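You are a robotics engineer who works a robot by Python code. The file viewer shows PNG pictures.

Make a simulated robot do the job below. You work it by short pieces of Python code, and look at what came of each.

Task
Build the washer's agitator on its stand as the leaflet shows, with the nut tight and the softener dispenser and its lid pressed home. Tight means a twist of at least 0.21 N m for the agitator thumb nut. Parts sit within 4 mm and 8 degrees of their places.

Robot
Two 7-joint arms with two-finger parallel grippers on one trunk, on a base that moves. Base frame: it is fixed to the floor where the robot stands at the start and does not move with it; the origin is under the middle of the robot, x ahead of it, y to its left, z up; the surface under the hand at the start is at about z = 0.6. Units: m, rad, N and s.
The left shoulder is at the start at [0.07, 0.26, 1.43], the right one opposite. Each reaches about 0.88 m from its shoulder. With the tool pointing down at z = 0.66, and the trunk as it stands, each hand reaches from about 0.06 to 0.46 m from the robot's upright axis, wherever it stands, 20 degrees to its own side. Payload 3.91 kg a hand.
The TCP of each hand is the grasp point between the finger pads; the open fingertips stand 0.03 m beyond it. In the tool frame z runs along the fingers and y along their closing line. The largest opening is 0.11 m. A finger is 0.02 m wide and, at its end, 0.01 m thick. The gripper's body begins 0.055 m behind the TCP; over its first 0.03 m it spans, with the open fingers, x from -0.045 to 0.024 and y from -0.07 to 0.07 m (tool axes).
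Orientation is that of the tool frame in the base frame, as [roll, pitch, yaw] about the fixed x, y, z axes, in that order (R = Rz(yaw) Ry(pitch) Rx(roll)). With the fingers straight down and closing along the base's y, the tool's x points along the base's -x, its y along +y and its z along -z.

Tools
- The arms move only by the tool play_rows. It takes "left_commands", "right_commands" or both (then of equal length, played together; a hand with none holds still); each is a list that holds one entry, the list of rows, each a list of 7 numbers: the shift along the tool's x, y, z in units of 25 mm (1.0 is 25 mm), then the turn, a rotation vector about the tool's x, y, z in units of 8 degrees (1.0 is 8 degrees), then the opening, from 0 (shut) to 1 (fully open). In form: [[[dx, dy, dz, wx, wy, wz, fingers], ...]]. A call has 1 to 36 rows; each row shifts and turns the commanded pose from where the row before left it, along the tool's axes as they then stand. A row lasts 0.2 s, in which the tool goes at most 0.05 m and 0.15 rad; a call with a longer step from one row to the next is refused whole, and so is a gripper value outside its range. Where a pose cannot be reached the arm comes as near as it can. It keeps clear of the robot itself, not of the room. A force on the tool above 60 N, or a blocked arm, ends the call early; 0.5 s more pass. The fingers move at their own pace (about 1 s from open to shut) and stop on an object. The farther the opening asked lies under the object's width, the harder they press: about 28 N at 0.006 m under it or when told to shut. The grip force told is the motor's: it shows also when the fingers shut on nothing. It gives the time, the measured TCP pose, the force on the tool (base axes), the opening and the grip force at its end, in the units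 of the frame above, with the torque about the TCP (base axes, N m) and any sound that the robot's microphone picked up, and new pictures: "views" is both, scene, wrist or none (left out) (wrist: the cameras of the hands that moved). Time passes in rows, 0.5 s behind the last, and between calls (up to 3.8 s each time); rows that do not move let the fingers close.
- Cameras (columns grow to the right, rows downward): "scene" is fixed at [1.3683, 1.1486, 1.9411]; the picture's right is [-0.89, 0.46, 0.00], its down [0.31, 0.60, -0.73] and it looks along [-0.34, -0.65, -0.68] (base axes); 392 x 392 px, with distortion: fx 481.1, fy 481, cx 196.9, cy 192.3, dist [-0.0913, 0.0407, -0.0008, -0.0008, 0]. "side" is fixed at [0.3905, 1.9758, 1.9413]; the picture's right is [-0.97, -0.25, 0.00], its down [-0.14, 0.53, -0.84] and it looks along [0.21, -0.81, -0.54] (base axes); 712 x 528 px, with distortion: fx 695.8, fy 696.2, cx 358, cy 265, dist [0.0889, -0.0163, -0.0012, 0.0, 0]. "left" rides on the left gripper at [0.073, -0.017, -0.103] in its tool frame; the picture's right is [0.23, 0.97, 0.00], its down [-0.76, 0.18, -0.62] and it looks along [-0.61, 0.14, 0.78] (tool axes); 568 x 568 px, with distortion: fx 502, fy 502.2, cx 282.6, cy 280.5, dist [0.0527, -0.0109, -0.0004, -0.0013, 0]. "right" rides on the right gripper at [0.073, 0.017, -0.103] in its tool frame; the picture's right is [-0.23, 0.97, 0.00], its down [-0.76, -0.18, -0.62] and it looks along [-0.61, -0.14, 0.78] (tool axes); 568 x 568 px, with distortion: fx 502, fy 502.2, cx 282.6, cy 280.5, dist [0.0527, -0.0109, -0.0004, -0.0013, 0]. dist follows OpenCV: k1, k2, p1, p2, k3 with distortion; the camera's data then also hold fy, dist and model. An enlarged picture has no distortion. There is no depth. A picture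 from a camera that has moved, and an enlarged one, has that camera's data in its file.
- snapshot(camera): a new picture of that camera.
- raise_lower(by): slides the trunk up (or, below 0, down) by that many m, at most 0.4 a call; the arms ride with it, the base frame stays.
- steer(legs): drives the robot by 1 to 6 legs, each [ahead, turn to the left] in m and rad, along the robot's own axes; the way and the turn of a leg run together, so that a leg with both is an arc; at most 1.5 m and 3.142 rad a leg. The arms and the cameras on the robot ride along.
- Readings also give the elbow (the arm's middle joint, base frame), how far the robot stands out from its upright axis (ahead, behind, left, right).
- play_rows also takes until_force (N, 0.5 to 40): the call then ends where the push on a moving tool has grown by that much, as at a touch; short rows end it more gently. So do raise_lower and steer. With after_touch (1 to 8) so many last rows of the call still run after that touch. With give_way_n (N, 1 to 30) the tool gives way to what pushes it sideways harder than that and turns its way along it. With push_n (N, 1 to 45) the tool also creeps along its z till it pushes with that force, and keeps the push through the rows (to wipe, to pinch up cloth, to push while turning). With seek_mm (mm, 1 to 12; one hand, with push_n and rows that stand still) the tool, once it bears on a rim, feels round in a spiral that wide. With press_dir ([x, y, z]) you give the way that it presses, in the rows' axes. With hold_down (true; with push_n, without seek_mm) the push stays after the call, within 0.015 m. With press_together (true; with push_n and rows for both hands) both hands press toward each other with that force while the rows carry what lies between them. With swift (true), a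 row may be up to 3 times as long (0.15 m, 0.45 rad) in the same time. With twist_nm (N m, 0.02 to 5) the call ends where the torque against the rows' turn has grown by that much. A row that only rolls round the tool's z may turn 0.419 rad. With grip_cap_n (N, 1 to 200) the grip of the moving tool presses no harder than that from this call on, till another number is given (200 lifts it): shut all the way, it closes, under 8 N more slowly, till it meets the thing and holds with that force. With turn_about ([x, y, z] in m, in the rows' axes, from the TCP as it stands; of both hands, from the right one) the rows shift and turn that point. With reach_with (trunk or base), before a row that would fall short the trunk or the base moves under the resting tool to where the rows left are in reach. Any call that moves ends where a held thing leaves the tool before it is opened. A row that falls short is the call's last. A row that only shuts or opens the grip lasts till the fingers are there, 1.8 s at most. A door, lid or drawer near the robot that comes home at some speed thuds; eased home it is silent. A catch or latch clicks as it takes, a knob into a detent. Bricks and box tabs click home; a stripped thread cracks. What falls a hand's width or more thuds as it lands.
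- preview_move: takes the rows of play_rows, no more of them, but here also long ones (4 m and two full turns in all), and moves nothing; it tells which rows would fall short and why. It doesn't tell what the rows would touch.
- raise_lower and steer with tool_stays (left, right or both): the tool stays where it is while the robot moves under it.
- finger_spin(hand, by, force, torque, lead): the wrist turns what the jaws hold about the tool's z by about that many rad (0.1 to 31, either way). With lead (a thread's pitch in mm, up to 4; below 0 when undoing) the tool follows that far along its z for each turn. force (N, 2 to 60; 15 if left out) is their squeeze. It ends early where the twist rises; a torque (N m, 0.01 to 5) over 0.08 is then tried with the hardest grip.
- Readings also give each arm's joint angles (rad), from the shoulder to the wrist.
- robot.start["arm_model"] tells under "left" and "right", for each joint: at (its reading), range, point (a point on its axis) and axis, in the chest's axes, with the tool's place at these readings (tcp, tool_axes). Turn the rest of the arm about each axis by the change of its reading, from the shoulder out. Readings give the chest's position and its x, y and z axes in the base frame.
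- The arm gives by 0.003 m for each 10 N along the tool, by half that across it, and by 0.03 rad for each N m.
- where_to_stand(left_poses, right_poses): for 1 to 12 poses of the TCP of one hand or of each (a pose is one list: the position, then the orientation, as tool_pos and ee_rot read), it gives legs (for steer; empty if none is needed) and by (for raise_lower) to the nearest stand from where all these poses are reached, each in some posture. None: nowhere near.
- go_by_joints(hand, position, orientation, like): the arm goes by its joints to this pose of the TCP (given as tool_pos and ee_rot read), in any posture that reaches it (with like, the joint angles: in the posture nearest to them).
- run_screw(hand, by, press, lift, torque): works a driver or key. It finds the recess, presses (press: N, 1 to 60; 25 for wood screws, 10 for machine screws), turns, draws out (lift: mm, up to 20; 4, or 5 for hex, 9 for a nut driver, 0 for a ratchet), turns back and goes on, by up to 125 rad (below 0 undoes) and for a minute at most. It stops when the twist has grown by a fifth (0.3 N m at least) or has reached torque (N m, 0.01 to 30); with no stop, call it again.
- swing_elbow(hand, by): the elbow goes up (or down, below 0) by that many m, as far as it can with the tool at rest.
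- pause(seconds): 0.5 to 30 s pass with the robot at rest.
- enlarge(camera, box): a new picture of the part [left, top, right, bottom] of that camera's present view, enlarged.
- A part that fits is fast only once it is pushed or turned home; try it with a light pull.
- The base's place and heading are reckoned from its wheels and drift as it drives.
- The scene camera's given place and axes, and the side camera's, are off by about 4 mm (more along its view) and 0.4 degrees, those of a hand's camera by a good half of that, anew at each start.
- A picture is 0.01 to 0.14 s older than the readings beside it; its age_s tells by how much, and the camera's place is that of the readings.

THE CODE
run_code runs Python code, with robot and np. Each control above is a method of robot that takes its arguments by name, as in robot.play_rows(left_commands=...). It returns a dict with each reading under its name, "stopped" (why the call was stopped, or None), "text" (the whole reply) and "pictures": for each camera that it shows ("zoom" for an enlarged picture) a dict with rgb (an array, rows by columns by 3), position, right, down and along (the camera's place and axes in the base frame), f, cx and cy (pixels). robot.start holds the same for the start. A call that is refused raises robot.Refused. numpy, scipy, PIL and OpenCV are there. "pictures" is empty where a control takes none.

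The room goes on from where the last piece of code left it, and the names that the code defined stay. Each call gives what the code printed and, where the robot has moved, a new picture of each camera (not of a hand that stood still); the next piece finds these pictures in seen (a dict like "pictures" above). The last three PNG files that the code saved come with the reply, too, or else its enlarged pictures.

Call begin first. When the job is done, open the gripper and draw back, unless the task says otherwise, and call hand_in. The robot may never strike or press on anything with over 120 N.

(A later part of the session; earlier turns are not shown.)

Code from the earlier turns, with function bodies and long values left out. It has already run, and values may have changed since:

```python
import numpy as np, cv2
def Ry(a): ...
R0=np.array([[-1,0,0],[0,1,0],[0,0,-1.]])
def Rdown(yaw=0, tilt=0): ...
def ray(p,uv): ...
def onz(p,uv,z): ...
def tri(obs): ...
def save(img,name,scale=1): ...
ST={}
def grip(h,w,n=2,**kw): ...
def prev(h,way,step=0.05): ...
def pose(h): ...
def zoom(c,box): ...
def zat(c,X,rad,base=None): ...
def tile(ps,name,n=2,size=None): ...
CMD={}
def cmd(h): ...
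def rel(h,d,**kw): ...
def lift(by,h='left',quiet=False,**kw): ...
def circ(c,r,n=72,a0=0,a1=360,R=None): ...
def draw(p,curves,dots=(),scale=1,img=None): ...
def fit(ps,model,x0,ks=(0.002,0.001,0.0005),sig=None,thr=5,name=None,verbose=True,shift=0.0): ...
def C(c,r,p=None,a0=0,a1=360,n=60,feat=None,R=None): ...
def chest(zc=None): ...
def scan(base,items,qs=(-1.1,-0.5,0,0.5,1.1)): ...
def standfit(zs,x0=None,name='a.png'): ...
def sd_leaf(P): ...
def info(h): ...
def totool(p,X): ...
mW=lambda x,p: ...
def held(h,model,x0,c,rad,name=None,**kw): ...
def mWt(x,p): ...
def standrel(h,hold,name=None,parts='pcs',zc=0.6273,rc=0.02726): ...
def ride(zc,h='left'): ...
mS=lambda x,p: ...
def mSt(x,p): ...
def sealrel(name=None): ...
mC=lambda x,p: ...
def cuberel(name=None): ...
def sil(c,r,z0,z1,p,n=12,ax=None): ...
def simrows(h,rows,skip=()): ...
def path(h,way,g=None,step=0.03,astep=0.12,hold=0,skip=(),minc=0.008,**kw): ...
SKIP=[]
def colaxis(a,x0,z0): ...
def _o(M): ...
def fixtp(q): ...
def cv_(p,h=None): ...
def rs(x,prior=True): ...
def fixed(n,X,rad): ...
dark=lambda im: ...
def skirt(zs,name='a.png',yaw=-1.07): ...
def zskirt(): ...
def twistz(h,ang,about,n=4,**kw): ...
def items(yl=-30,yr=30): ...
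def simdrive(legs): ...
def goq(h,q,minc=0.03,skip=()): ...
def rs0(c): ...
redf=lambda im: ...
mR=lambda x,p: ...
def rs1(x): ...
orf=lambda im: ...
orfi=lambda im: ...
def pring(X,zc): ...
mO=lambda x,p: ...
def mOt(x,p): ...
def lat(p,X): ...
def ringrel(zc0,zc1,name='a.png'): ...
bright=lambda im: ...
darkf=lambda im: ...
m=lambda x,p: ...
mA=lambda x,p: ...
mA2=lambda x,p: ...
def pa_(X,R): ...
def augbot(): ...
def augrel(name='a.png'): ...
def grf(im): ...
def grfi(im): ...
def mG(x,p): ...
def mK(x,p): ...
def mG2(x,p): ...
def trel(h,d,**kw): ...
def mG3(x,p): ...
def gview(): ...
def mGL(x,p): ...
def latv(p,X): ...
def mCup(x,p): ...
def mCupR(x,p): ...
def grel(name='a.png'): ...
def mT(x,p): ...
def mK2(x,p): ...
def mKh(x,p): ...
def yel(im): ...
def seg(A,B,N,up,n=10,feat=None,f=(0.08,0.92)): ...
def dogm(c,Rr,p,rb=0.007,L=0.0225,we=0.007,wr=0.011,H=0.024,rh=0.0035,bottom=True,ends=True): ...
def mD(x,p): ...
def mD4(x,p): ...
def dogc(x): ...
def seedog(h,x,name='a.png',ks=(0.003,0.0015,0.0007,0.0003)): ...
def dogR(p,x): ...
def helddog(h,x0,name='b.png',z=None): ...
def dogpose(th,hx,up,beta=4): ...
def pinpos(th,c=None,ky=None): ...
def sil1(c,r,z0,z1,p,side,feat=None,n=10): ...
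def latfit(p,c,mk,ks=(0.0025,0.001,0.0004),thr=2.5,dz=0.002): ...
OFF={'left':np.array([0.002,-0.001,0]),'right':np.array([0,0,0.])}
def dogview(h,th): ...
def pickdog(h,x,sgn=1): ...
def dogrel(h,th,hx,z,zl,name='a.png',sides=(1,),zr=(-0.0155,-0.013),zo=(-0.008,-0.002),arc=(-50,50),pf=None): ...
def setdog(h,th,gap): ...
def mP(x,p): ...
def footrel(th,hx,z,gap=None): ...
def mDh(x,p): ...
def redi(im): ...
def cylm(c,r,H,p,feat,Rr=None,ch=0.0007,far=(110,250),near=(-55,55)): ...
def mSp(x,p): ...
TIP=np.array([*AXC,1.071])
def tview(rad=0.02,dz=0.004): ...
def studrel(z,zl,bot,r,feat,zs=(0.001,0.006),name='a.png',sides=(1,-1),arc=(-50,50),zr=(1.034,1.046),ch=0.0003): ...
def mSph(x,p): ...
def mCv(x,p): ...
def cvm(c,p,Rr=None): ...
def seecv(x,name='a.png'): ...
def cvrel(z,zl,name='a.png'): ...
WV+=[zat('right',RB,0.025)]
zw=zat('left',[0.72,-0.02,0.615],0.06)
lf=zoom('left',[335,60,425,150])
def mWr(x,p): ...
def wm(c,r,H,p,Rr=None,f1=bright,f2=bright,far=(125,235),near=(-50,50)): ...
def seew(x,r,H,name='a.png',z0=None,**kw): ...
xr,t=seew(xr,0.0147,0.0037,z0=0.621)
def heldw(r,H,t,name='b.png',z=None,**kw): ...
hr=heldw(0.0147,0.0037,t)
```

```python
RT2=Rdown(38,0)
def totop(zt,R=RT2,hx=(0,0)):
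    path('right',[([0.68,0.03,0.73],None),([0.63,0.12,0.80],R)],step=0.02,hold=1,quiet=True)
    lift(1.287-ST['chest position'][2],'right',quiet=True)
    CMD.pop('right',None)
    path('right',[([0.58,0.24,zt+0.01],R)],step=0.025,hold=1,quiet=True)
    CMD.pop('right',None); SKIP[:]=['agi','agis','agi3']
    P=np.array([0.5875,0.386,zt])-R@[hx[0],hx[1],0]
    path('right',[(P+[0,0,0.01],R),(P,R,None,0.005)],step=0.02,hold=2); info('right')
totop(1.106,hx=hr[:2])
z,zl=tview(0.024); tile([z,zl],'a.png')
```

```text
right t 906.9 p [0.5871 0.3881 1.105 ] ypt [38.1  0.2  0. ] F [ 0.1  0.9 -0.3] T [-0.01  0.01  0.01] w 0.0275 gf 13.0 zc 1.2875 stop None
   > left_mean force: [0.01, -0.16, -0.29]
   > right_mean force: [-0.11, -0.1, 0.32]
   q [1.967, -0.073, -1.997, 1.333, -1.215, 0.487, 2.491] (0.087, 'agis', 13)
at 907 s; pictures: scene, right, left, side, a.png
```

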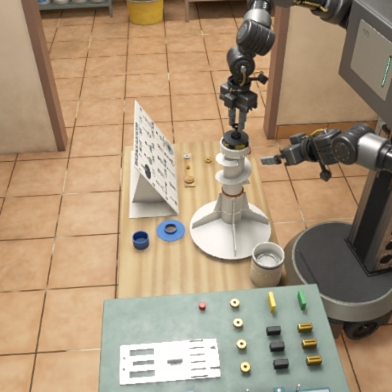

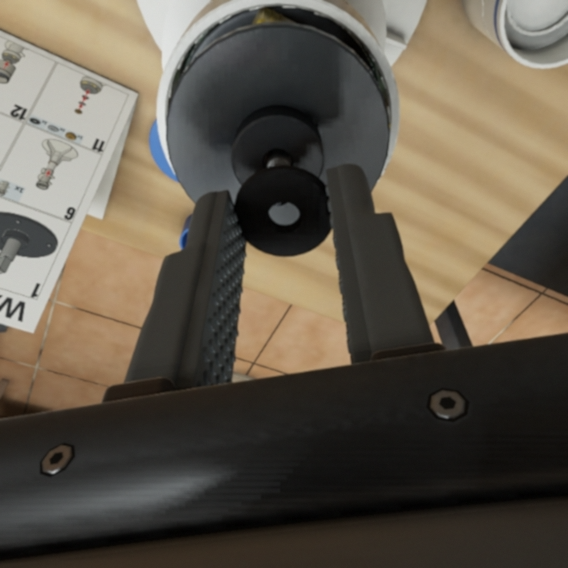

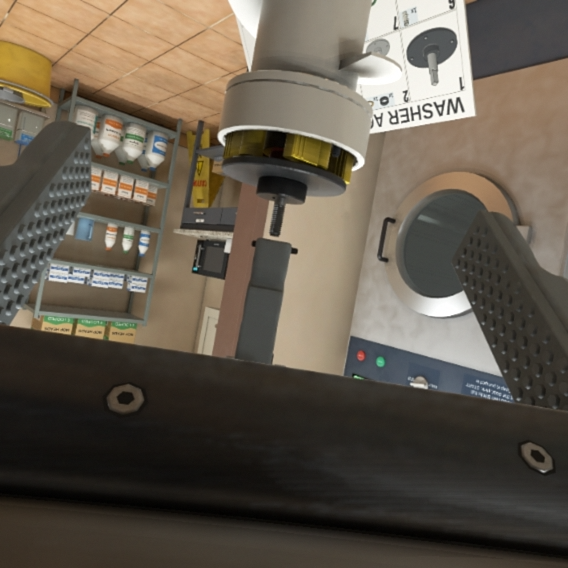

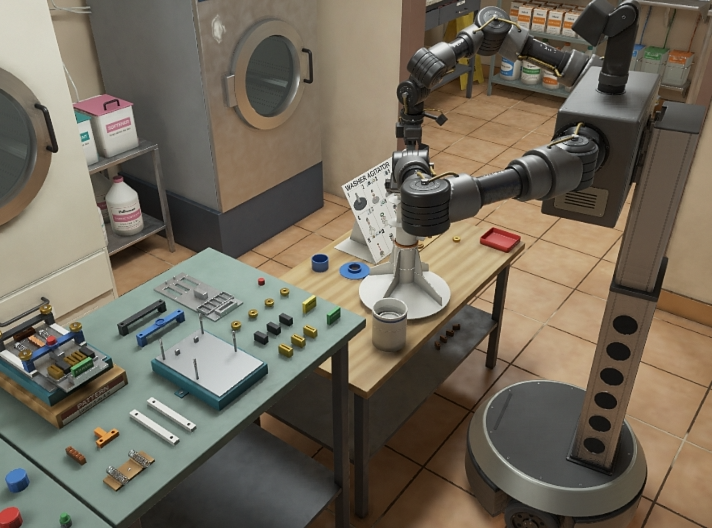

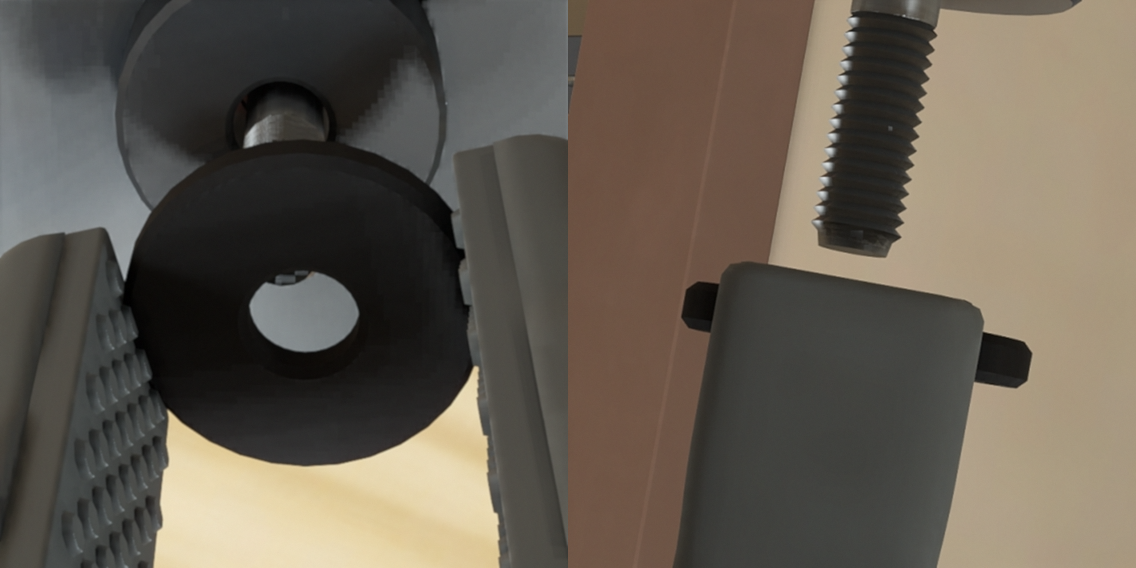

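```python
def wrel(z,zl,hx,r,H,feat=bright,name='a.png',zr=(1.0465,1.050)):
    pb=z['tp']+z['tR']@[hx[0],hx[1],hx[2]+H]
    sr,i1=latfit(z,TIP,lambda c:[sil1(c,0.0036,zr[0],zr[1],z,s) for s in(1,-1)],dz=1e-5,ks=(0.003,0.001,0.0005))
    sl,i2=latfit(zl,TIP+OFF['left'],lambda c:[sil1(c,0.0036,c[2]-0.016,c[2]-0.003,zl,s,feat=bright,n=30) for s in(1,-1)]+[C(c,0.003,zl,120,240,n=8,feat=bright)],ks=(0.003,0.001,0.0007))
    pl,i3=latfit(zl,pb+(sl-TIP),lambda c:[sil1(c,r,c[2]+0.3*H,c[2]+0.7*H,zl,s,feat=feat,n=5) for s in(1,-1)]+[C(c,r-0.0005,zl,a0,a0+15,n=5,feat=feat) for a0 in(-70,55)],ks=(0.003,0.0015,0.0004))
    a,b=latv(z,TIP),latv(zl,TIP)
    d=np.linalg.solve(np.array([a[:2],b[:2]]),[a@(sr-pb),b@(sl-pl)])
    tile([i1,draw(z,[circ(pb,r,36)]),i2,i3],name)
    print('lat',round(a@(sr-pb),4),round(b@(sl-pl),4),'-> move',d,'gap',round(pl[2]-sl[2],4),'own gap',round(pb[2]-TIP[2],4)); return d,pl[2]-sl[2]
d,gap=wrel(z,zl,hr,0.0147,0.0037,name='b.png')
rel('right',[0.75*d[0],0.75*d[1],-0.003],step=0.003,hold=2,until_force=4)
z,zl=tview(0.024); d,gap=wrel(z,zl,hr,0.0147,0.0037)
```

```text
lat -0.0018 -0.0014 -> move [-0.0002 -0.002 ] gap 0.0054 own gap 0.0065
 right t 907.8 p [0.5873 0.3851 1.1032] ypt [38.1  0.2  0. ] F [ 0.1 -0.1 -0.4] T [ 0.01 -0.01  0.02] w 0.0275 gf 13.2 zc 1.2863 stop None
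   > left_mean force: [-0.1, 0.01, -0.02]
   > right_mean force: [0.15, 0.11, -0.03]
lat 0.0034 -0.0004 -> move [-0.0024  0.0027] gap 0.0034 own gap 0.0032
at 908 s; pictures: scene, side, b.png, a.png
```

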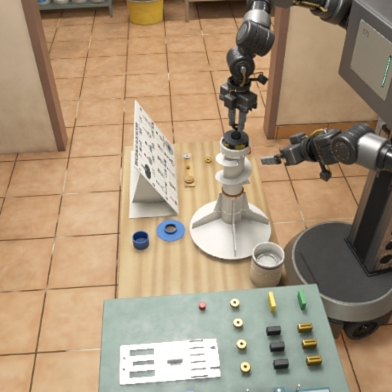

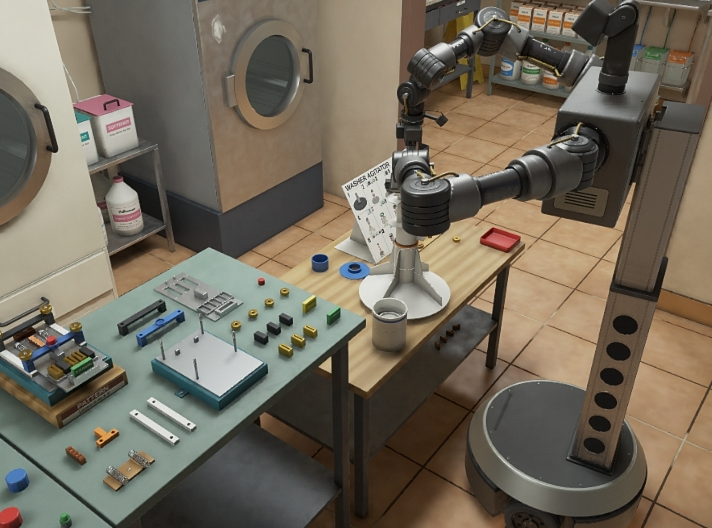

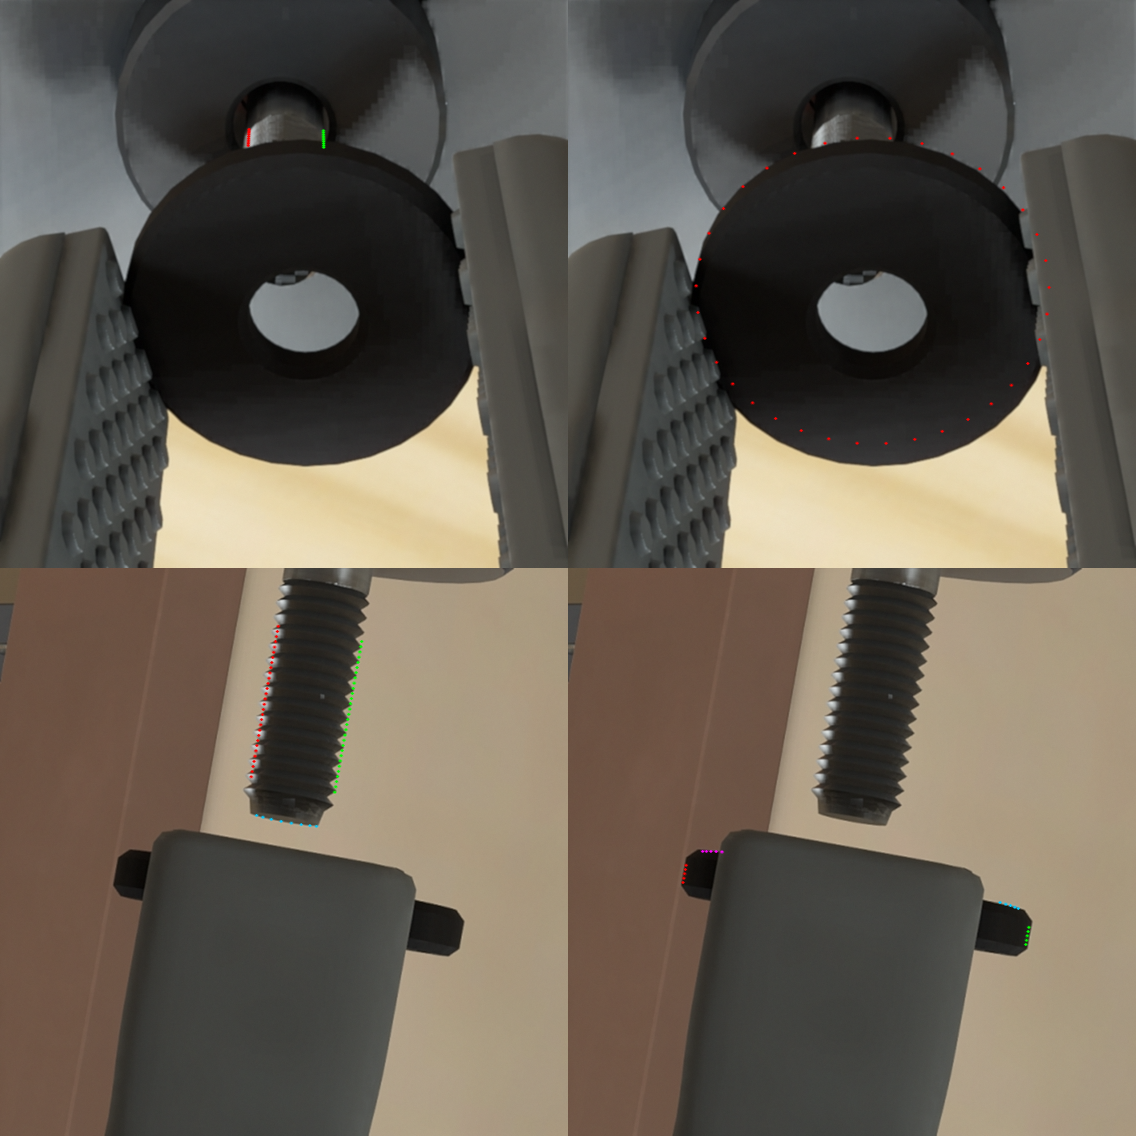

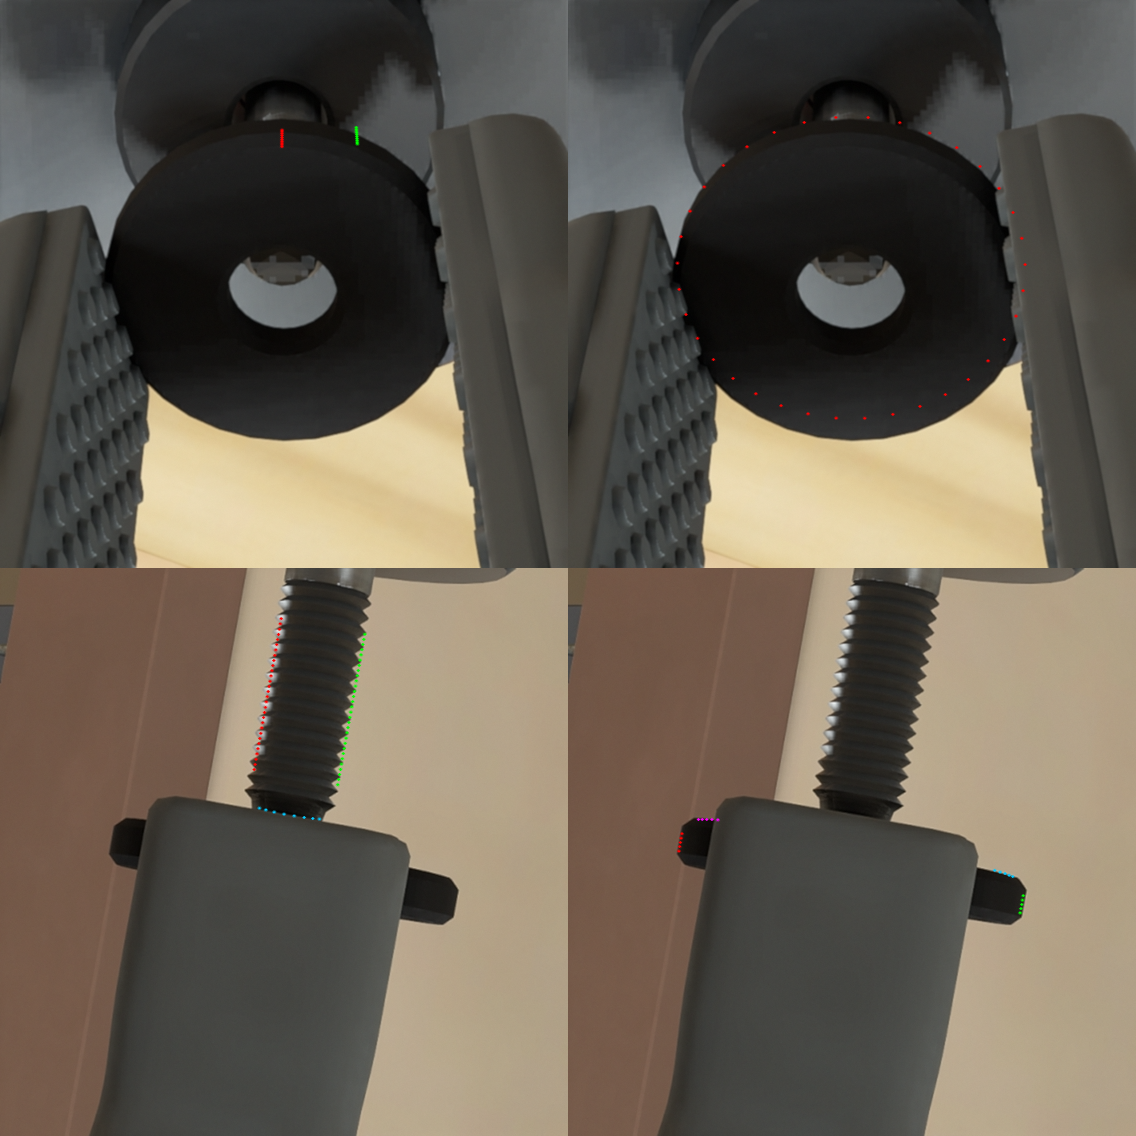

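```python
rel('right',[-0.0003,-0.0002,-0.0005],step=0.003,quiet=True)
r=rel('right',[0,0,-0.009],step=0.0015,hold=1,until_force=3)
if not r['stopped']:
    r=rel('right',[0,0,1.0775-cmd('right')[0][2]],step=0.003,hold=2,until_force=3)
z,zl=tview(0.03,-0.015); tile([z,zl],'a.png')
```

```text
right t 909.9 p [0.5875 0.3846 1.0942] ypt [38.2  0.2  0. ] F [ 0.8 -0.4  0.5] T [0. 0. 0.] w 0.0275 gf 12.5 zc 1.2863 stop None
 right t 911.7 p [0.5879 0.3851 1.0787] ypt [38.1  0.2  0. ] F [-0.7 -0.4  1. ] T [-0.02 -0.04  0.04] w 0.0275 gf 12.6 zc 1.2863 stop None
   > left_mean force: [0.03, 0.08, 0.26]
   > right_mean force: [-0.03, 0.3, 0.32]
at 912 s; pictures: scene, right, side, a.png
```

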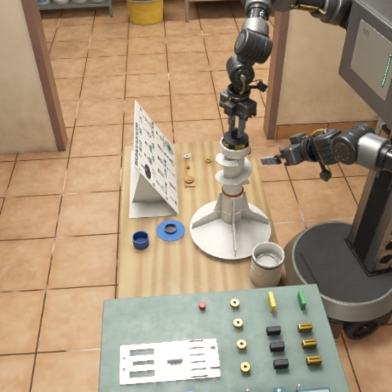

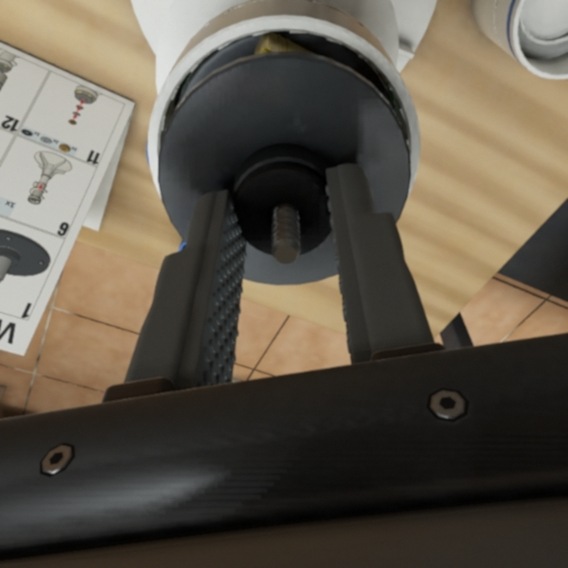

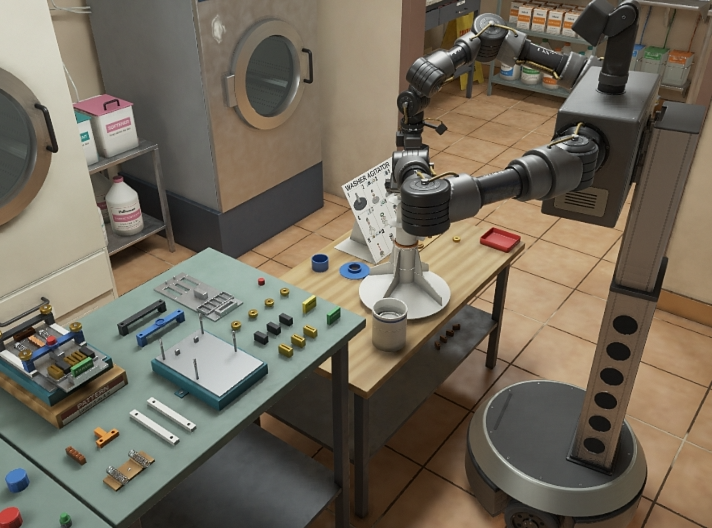

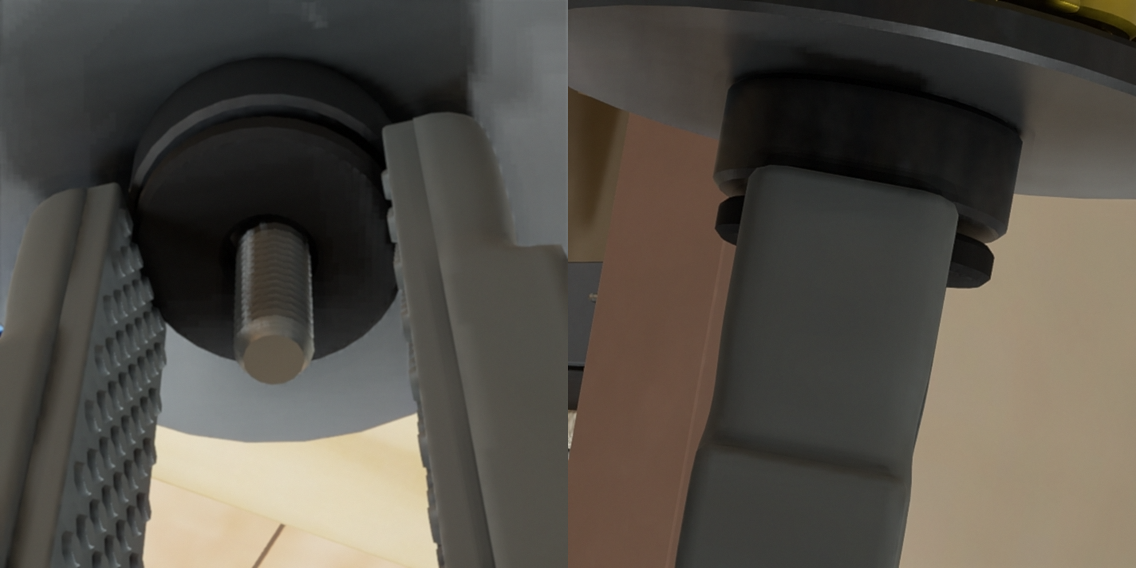

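```python
grip('right',0.036,3,quiet=True)
rel('right',[0,0,0.04],step=0.01,hold=1,quiet=True)
z,zl=tview(0.03,-0.015)
lf=zoom('right',[35,40,125,130])
tile([z,zl,np.ascontiguousarray(lf['rgb'][::-1,::-1])],'b.png',n=3)
SKIP[:]=[]
path('right',[([0.57,0.27,1.125],None),([0.63,0.06,1.03],Rdown(25,0))],step=0.03,skip=('agis',),g=0.04/0.11,quiet=True)
lift(1.05-ST['chest position'][2],'right',quiet=True)
CMD.pop('right',None)
SW=onz(WV[1],(847-568,243),0.619); print(SW)
prev('right',[(SW+[0,0,0.06],Rdown(20,0)),(SW+[0,0,0.02],None)])
path('right',[([0.69,-0.03,0.73],Rdown(20,0)),(SW+[-0.002,0,0.06],None)],step=0.02,hold=2); info('right')
z=zat('right',SW,0.022)
def stf(im): return (im[...,0]-im[...,2])*2.0
def mWs(x,p): return [C([x[0],x[1],x[2]-0.0003],x[3],p,100,260,feat=stf),C([x[0],x[1],x[2]],x[3]-0.0003,p,-60,60,feat=stf)]
xw=fit([WV[1],z],mWs,[*SW,0.015],ks=(0.003,0.001,0.0005),name='a.png',shift=0.0005,thr=2)
```

```text
[ 0.7157 -0.0547  0.619 ]
every row is in reach
 right t 923.4 p [ 0.7134 -0.0571  0.6791] ypt [19.7  0.2 -0.3] F [ 0.6 -0.2 -0.3] T [ 0.05  0.02 -0.02] w 0.0401 gf 0.1 zc 1.0528 stop None
   > left_mean force: [-0.17, -0.11, -0.38]
   > right_mean force: [0.21, -0.11, -0.13]
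   q [1.606, 0.665, -2.199, 1.052, -1.038, 0.307, 1.866] (0.059, 'leaf', 10)
fit [0.71416, -0.05473, 0.62047, 0.01484] n 240 med 0.039 mm inl 0.98 shifts [[-0.4, -0.4], [0.3, 0.5]]
at 923 s; pictures: scene, right, left, side, b.png, a.png
```

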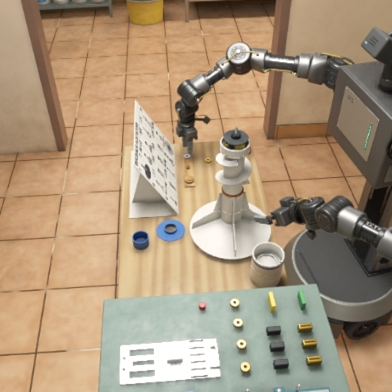

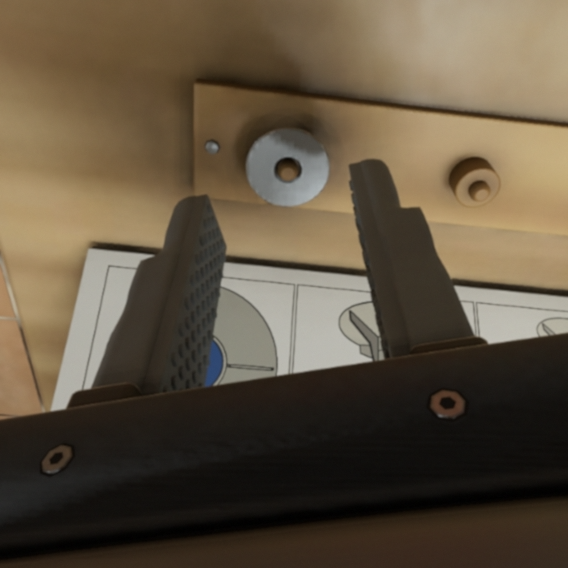

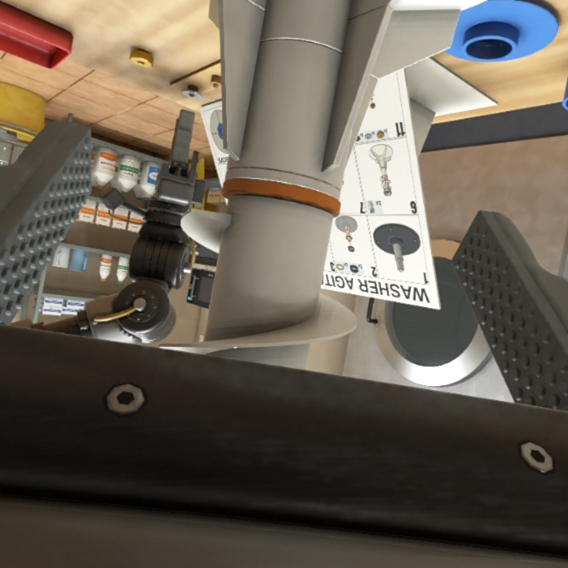

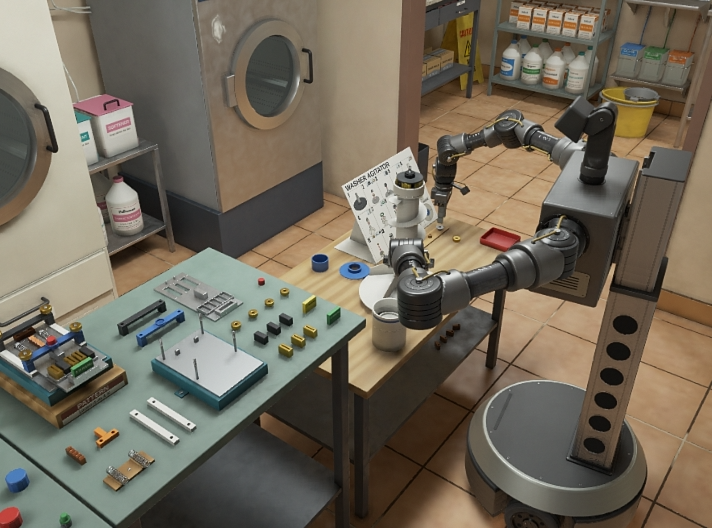

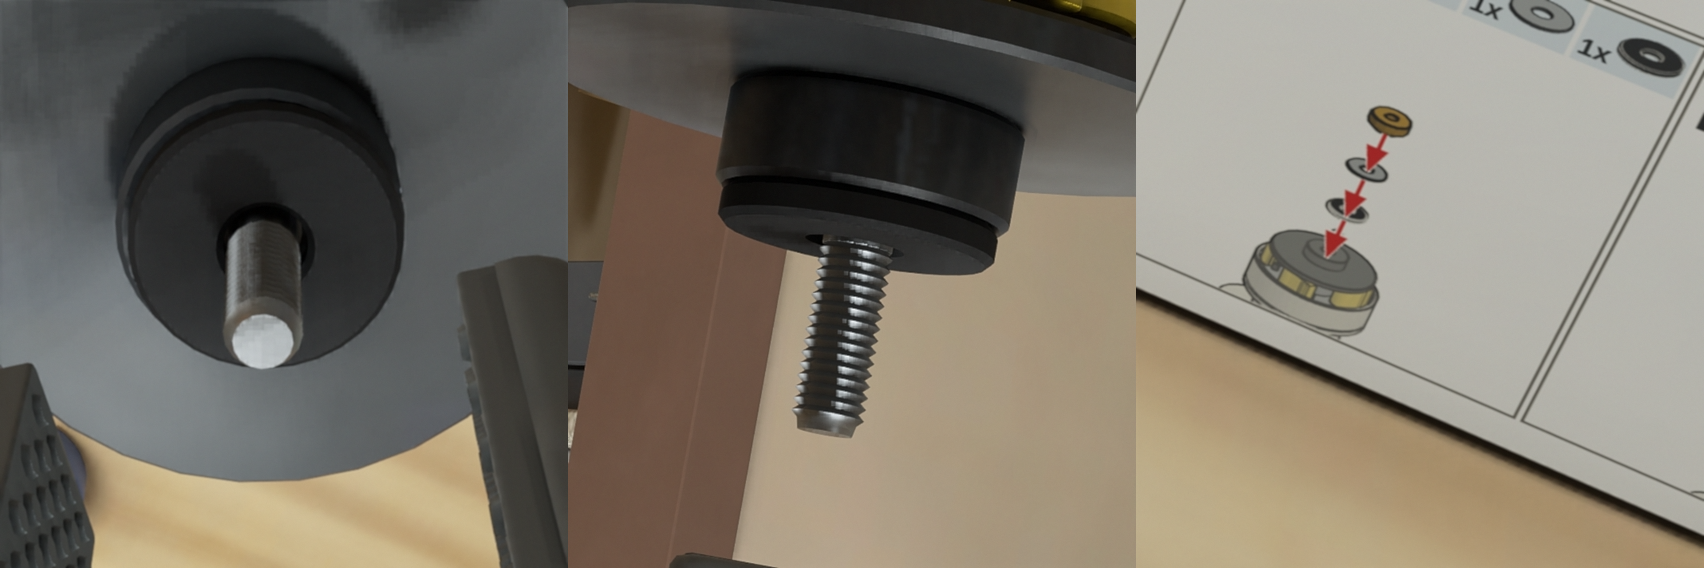

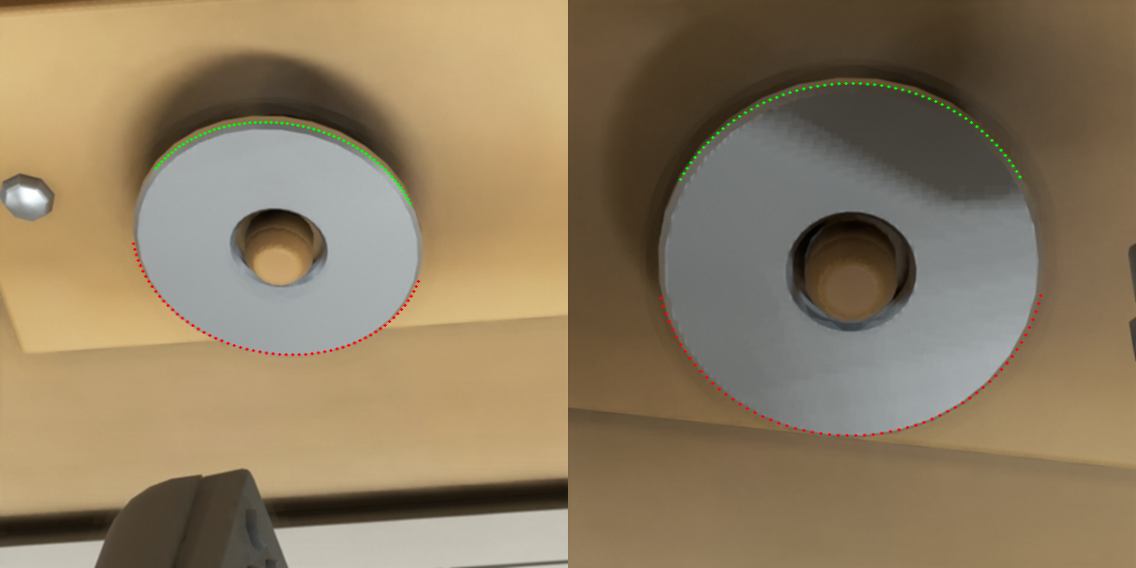

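```python
kw=dict(f1=stf,f2=stf)
xw=np.array([0.7148,-0.0547,0.6195])
xw,t=seew(xw,0.0147,0.001,z0=0.6195,**kw)
trel('right',[t[0],t[1],t[2]-0.038],step=0.01,hold=2,quiet=True)
xw,t=seew(xw,0.0147,0.001,z0=0.6195,**kw)
trel('right',[0.8*t[0],0.8*t[1],t[2]-0.0245],step=0.004,hold=2,until_force=5); info('right')
xw,t=seew(xw,0.0147,0.001,z0=0.6195,**kw)
save(zat('left',xw,0.045)['rgb'],'b.png')
```

```text
fit [0.71447, -0.05501, 0.61955] n 60 med 0.029 mm inl 1.00
[-0.0027  0.0007  0.0597]
fit [0.71564, -0.05609, 0.61937] n 60 med 0.063 mm inl 1.00
[0.0017 0.0004 0.0368]
 right t 925.9 p [ 0.7153 -0.0546  0.6445] ypt [19.7  0.3 -0.3] F [-0.1  0.2  0.5] T [0.01 0.02 0.02] w 0.0401 gf 0.0 zc 1.0536 stop None
   > left_mean force: [0.19, 0.56, 0.0]
   > right_mean force: [-0.13, -0.16, 0.14]
   q [1.504, 0.635, -2.138, 0.955, -1.023, 0.284, 1.819] (0.042, 'leaf', 10)
fit [0.715, -0.05499, 0.6195] n 60 med 0.021 mm inl 0.93
[-0.0003 -0.0007  0.0251]
at 926 s; pictures: scene, right, side, a.png, b.png
```

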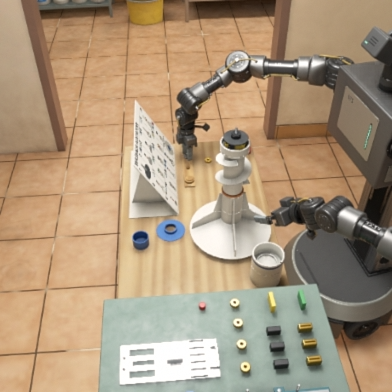

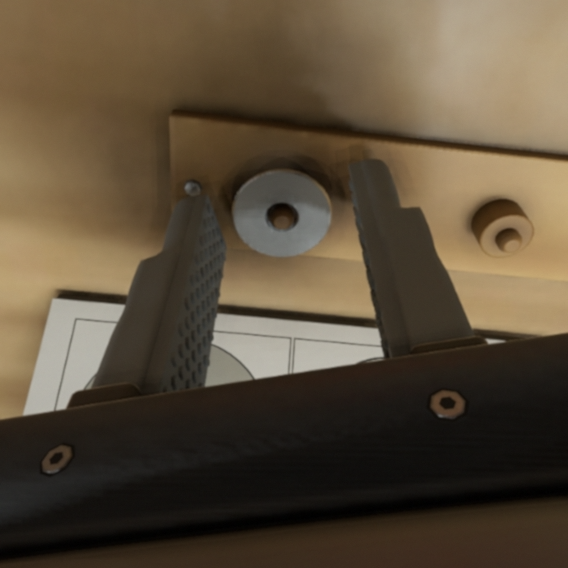

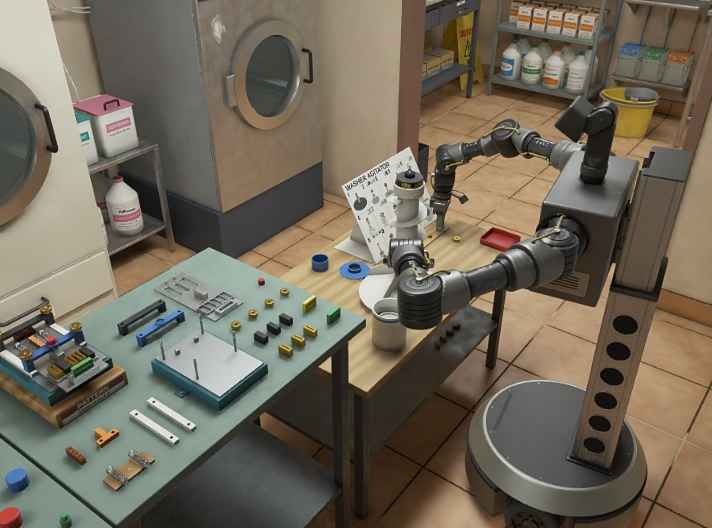

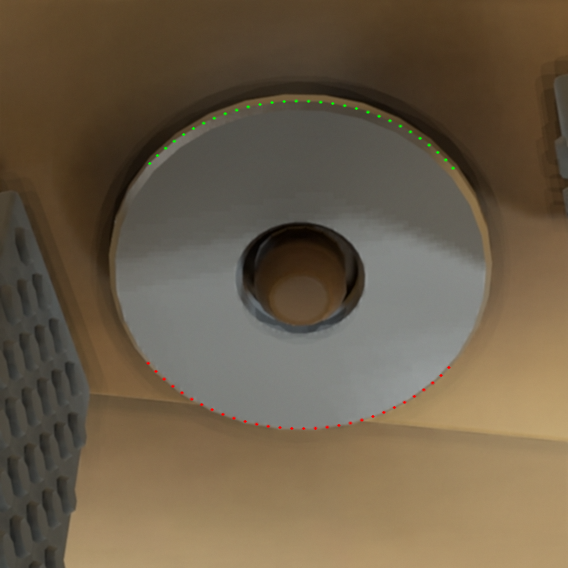

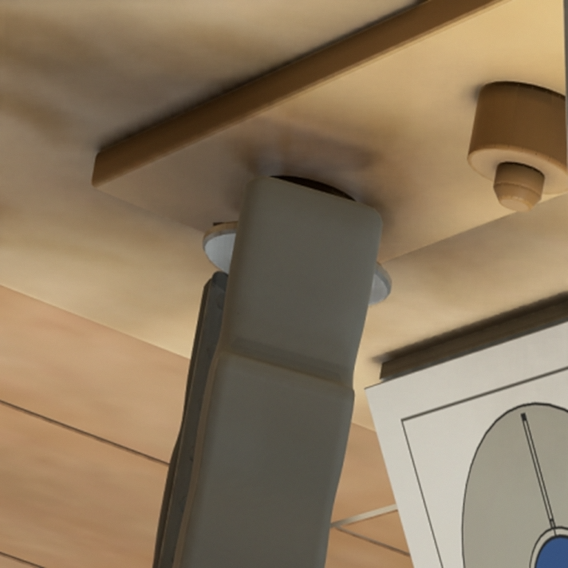

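```python
grip('right',0.033,2,quiet=True); grip('right',0.0245,4)
r=rel('right',[0,0,0.02],step=0.003,hold=2,until_force=6)
hw=heldw(0.0147,0.001,t,**kw)
assert ST['right_grip_width']>0.026 and abs(hw[3])<0.1
totop(1.105,hx=hw[:2])
z,zl=tview(0.024); tile([z,zl],'a.png')
```

```text
right t 928.1 p [ 0.7156 -0.0544  0.6442] ypt [19.7  0.2 -0.3] F [ 0.1 -0.1  1.9] T [ 0.   -0.01 -0.04] w 0.0273 gf 13.6 zc 1.0536 stop None
   > left_mean force: [-0.08, -0.09, 0.02]
   > right_mean force: [-0.06, -0.1, 0.2]
 right t 930.1 p [ 0.7155 -0.0538  0.6654] ypt [19.7  0.2 -0.3] F [-0.6  0.9  0.2] T [-0.02 -0.04  0.02] w 0.0273 gf 13.6 zc 1.0536 stop None
   > left_mean force: [-0.07, 0.03, 0.02]
   > right_mean force: [-0.33, -0.54, 0.04]
fit [-0.00048, 0.00019, 0.02514, -0.00105] n 60 med 0.022 mm inl 0.95
 right t 941.2 p [0.5872 0.3868 1.108 ] ypt [38.2  0.1 -0.1] F [-1.3  0.2  0. ] T [-0.02  0.01  0.  ] w 0.0273 gf 13.5 zc 1.2908 stop None
   > left_mean force: [0.3, 0.04, 0.45]
   > right_mean force: [-0.23, -0.28, -0.09]
   q [1.958, -0.073, -1.984, 1.325, -1.23, 0.48, 2.48] (0.09, 'agis', 13)
at 941 s; pictures: scene, right, left, side, b.png, a.png
```

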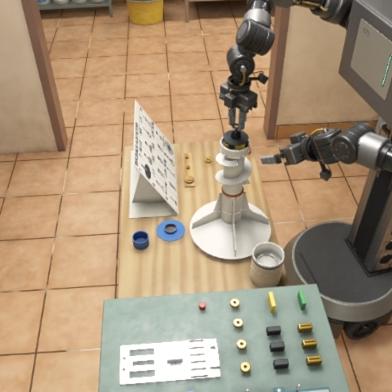

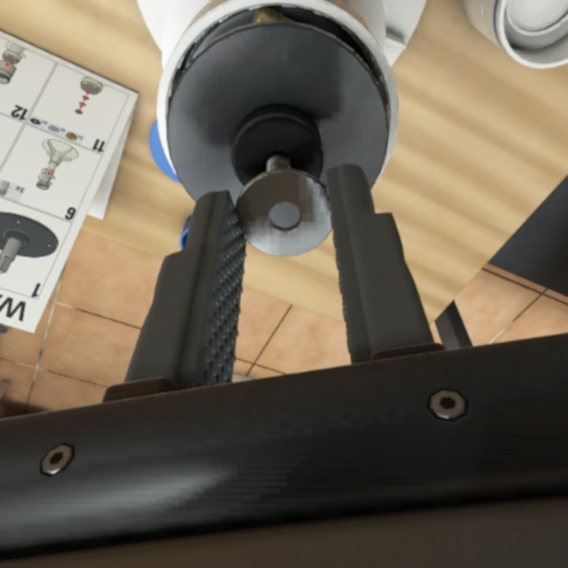

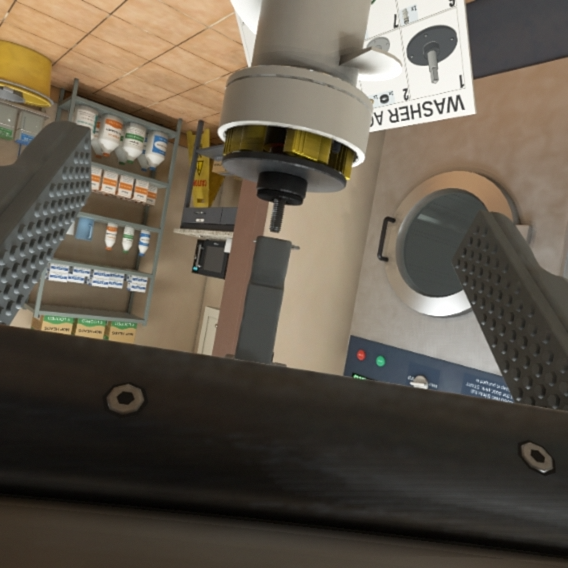

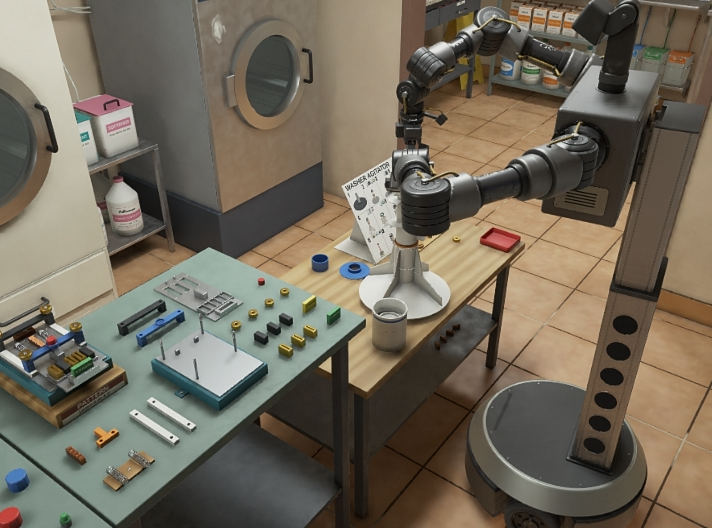

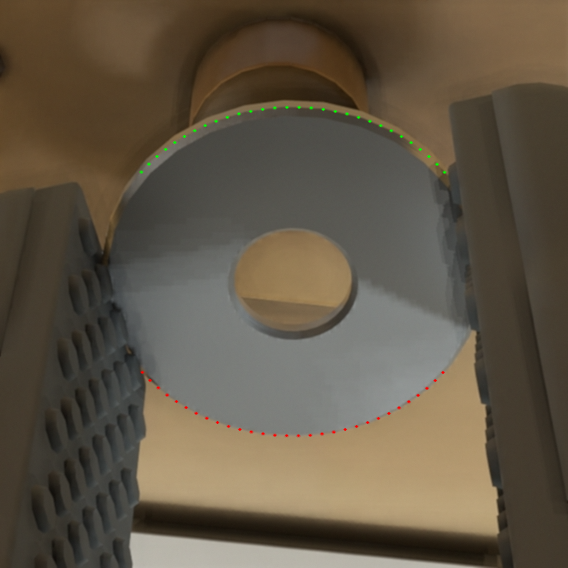

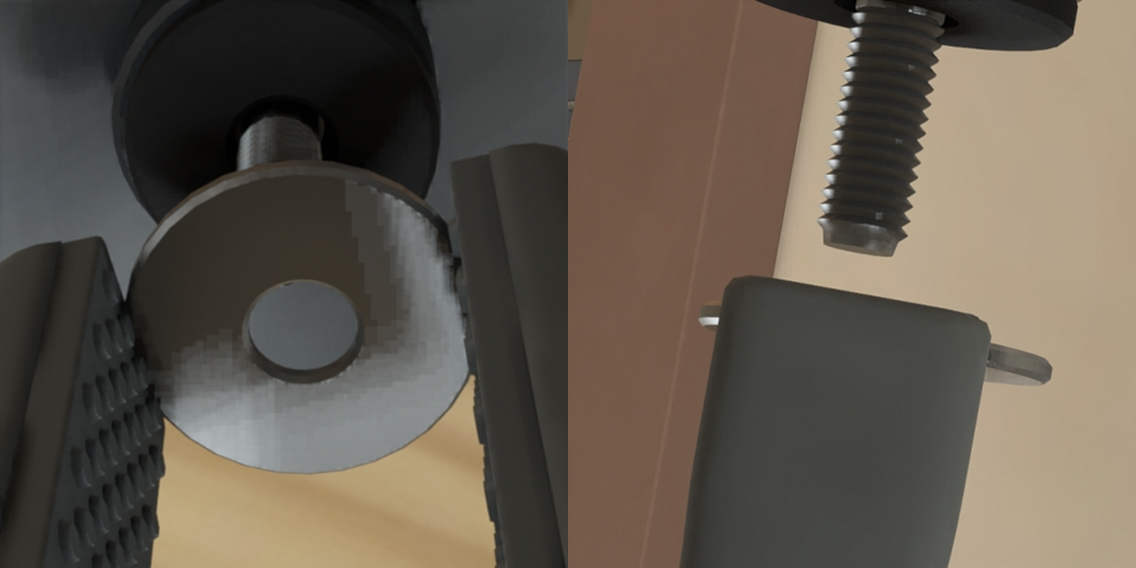

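```python
def onplane(p,uv,X):
    """the ray's point on the upright plane through X that faces the camera"""
    n=np.array(X)-p['position']; n[2]=0; n/=np.linalg.norm(n); d=ray(p,uv); return p['position']+d*(n@(np.array(X)-p['position']))/(n@d)
def manual(z,zl,hx,stud_r,stud_l,part_l):
    pb=z['tp']+z['tR']@np.array(hx[:3]); a,b=latv(z,TIP),latv(zl,TIP)
    sr=onplane(z,stud_r,TIP); sl=onplane(zl,stud_l,TIP); pl=np.mean([onplane(zl,u,TIP) for u in part_l],0)
    d=np.linalg.solve(np.array([a[:2],b[:2]]),[a@(sr-pb),b@(sl-pl)]); print('lat',a@(sr-pb),b@(sl-pl),'move',d,'dz',pl[2]-sl[2]); return d,pl[2]-sl[2]
d,gap=manual(z,zl,hw,(280,150),(290.5,252),[(130,320),(484,372)])
rel('right',[0.75*d[0],0.75*d[1],-(gap-0.0035)],step=0.003,hold=2,until_force=4)
z,zl=tview(0.024); tile([z,zl],'a.png')
```

```text
lat -0.002125214073288148 -0.002755082042472789 move [-0.0013 -0.0029] dz 0.007480648672826717
 right t 942.1 p [0.5872 0.3844 1.1028] ypt [38.2  0.1 -0.1] F [0.1 0.6 0.1] T [-0.01 -0.    0.  ] w 0.0273 gf 13.6 zc 1.2903 stop None
   > left_mean force: [0.24, -0.21, 0.26]
   > right_mean force: [0.02, 0.21, -0.08]
at 942 s; pictures: scene, right, side, a.png
```

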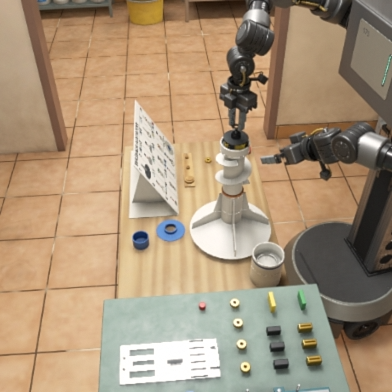

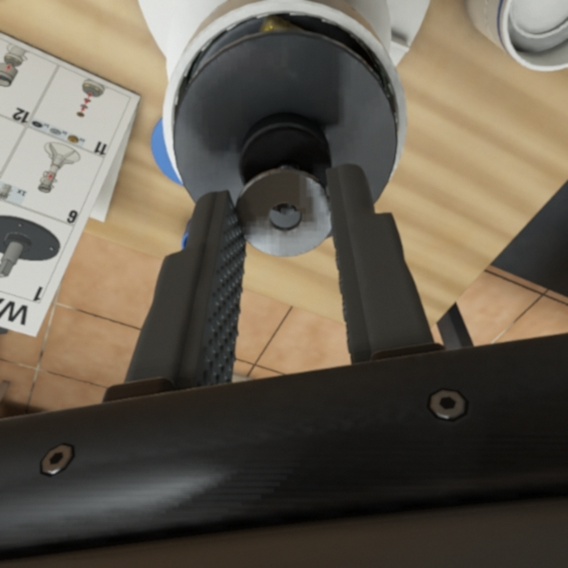

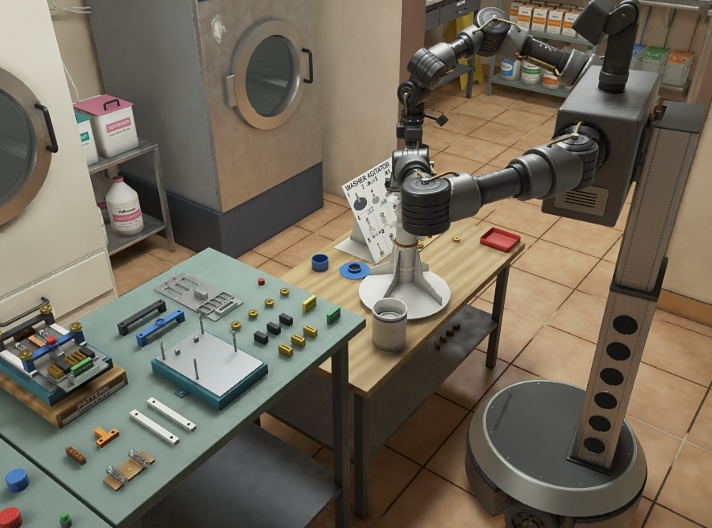

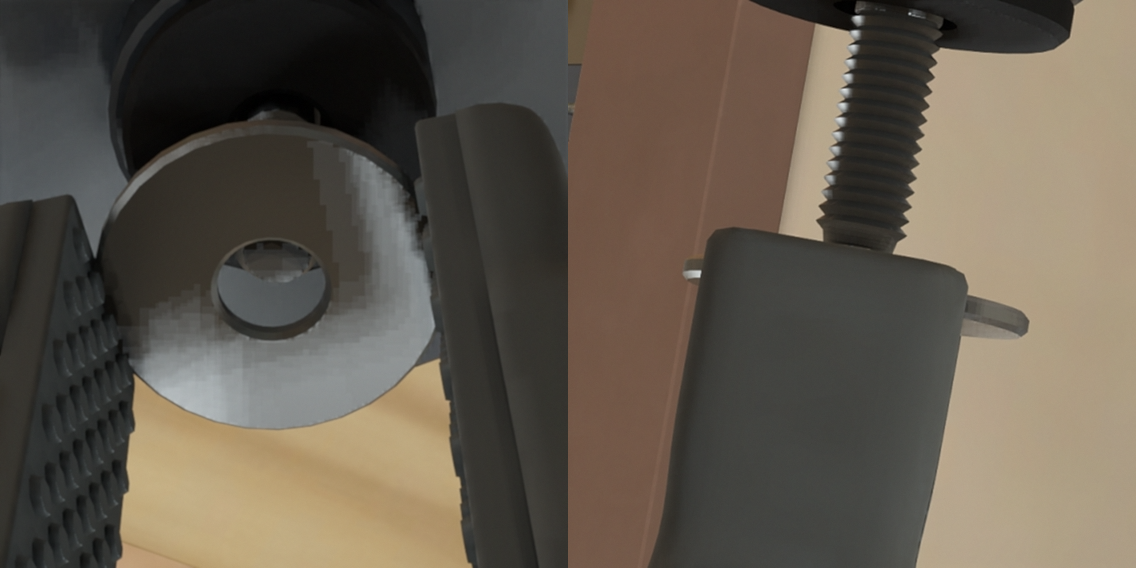

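```python
d,gap=manual(z,zl,hw,(278,255),(294,225),[(114,272),(461,326)])
rel('right',[0.6*d[0],0.6*d[1],-0.0005],step=0.003,quiet=True)
r=rel('right',[0,0,-0.009],step=0.0015,hold=1,until_force=3)
if not r['stopped']:
    r=rel('right',[0,0,1.0805-cmd('right')[0][2]],step=0.003,hold=2,until_force=3)
z,zl=tview(0.03,-0.015); tile([z,zl],'a.png')
```

```text
lat 0.0006405133624293214 -0.0005768126499752845 move [-0.0009  0.0003] dz 0.006255436860611585
 right t 944.2 p [0.5864 0.3869 1.0932] ypt [38.2  0.1  0. ] F [ 0.7 -0.3  0. ] T [ 0.01 -0.01  0.  ] w 0.0273 gf 13.6 zc 1.2903 stop None
 right t 945.8 p [0.587  0.3858 1.0814] ypt [38.2  0.1 -0.1] F [ 0.2 -1.1 -0.6] T [ 0.01 -0.01  0.02] w 0.0273 gf 13.4 zc 1.2903 stop None
   > left_mean force: [-0.07, -0.11, -0.03]
   > right_mean force: [0.13, 0.22, -0.33]
at 946 s; pictures: scene, right, side, a.png
```

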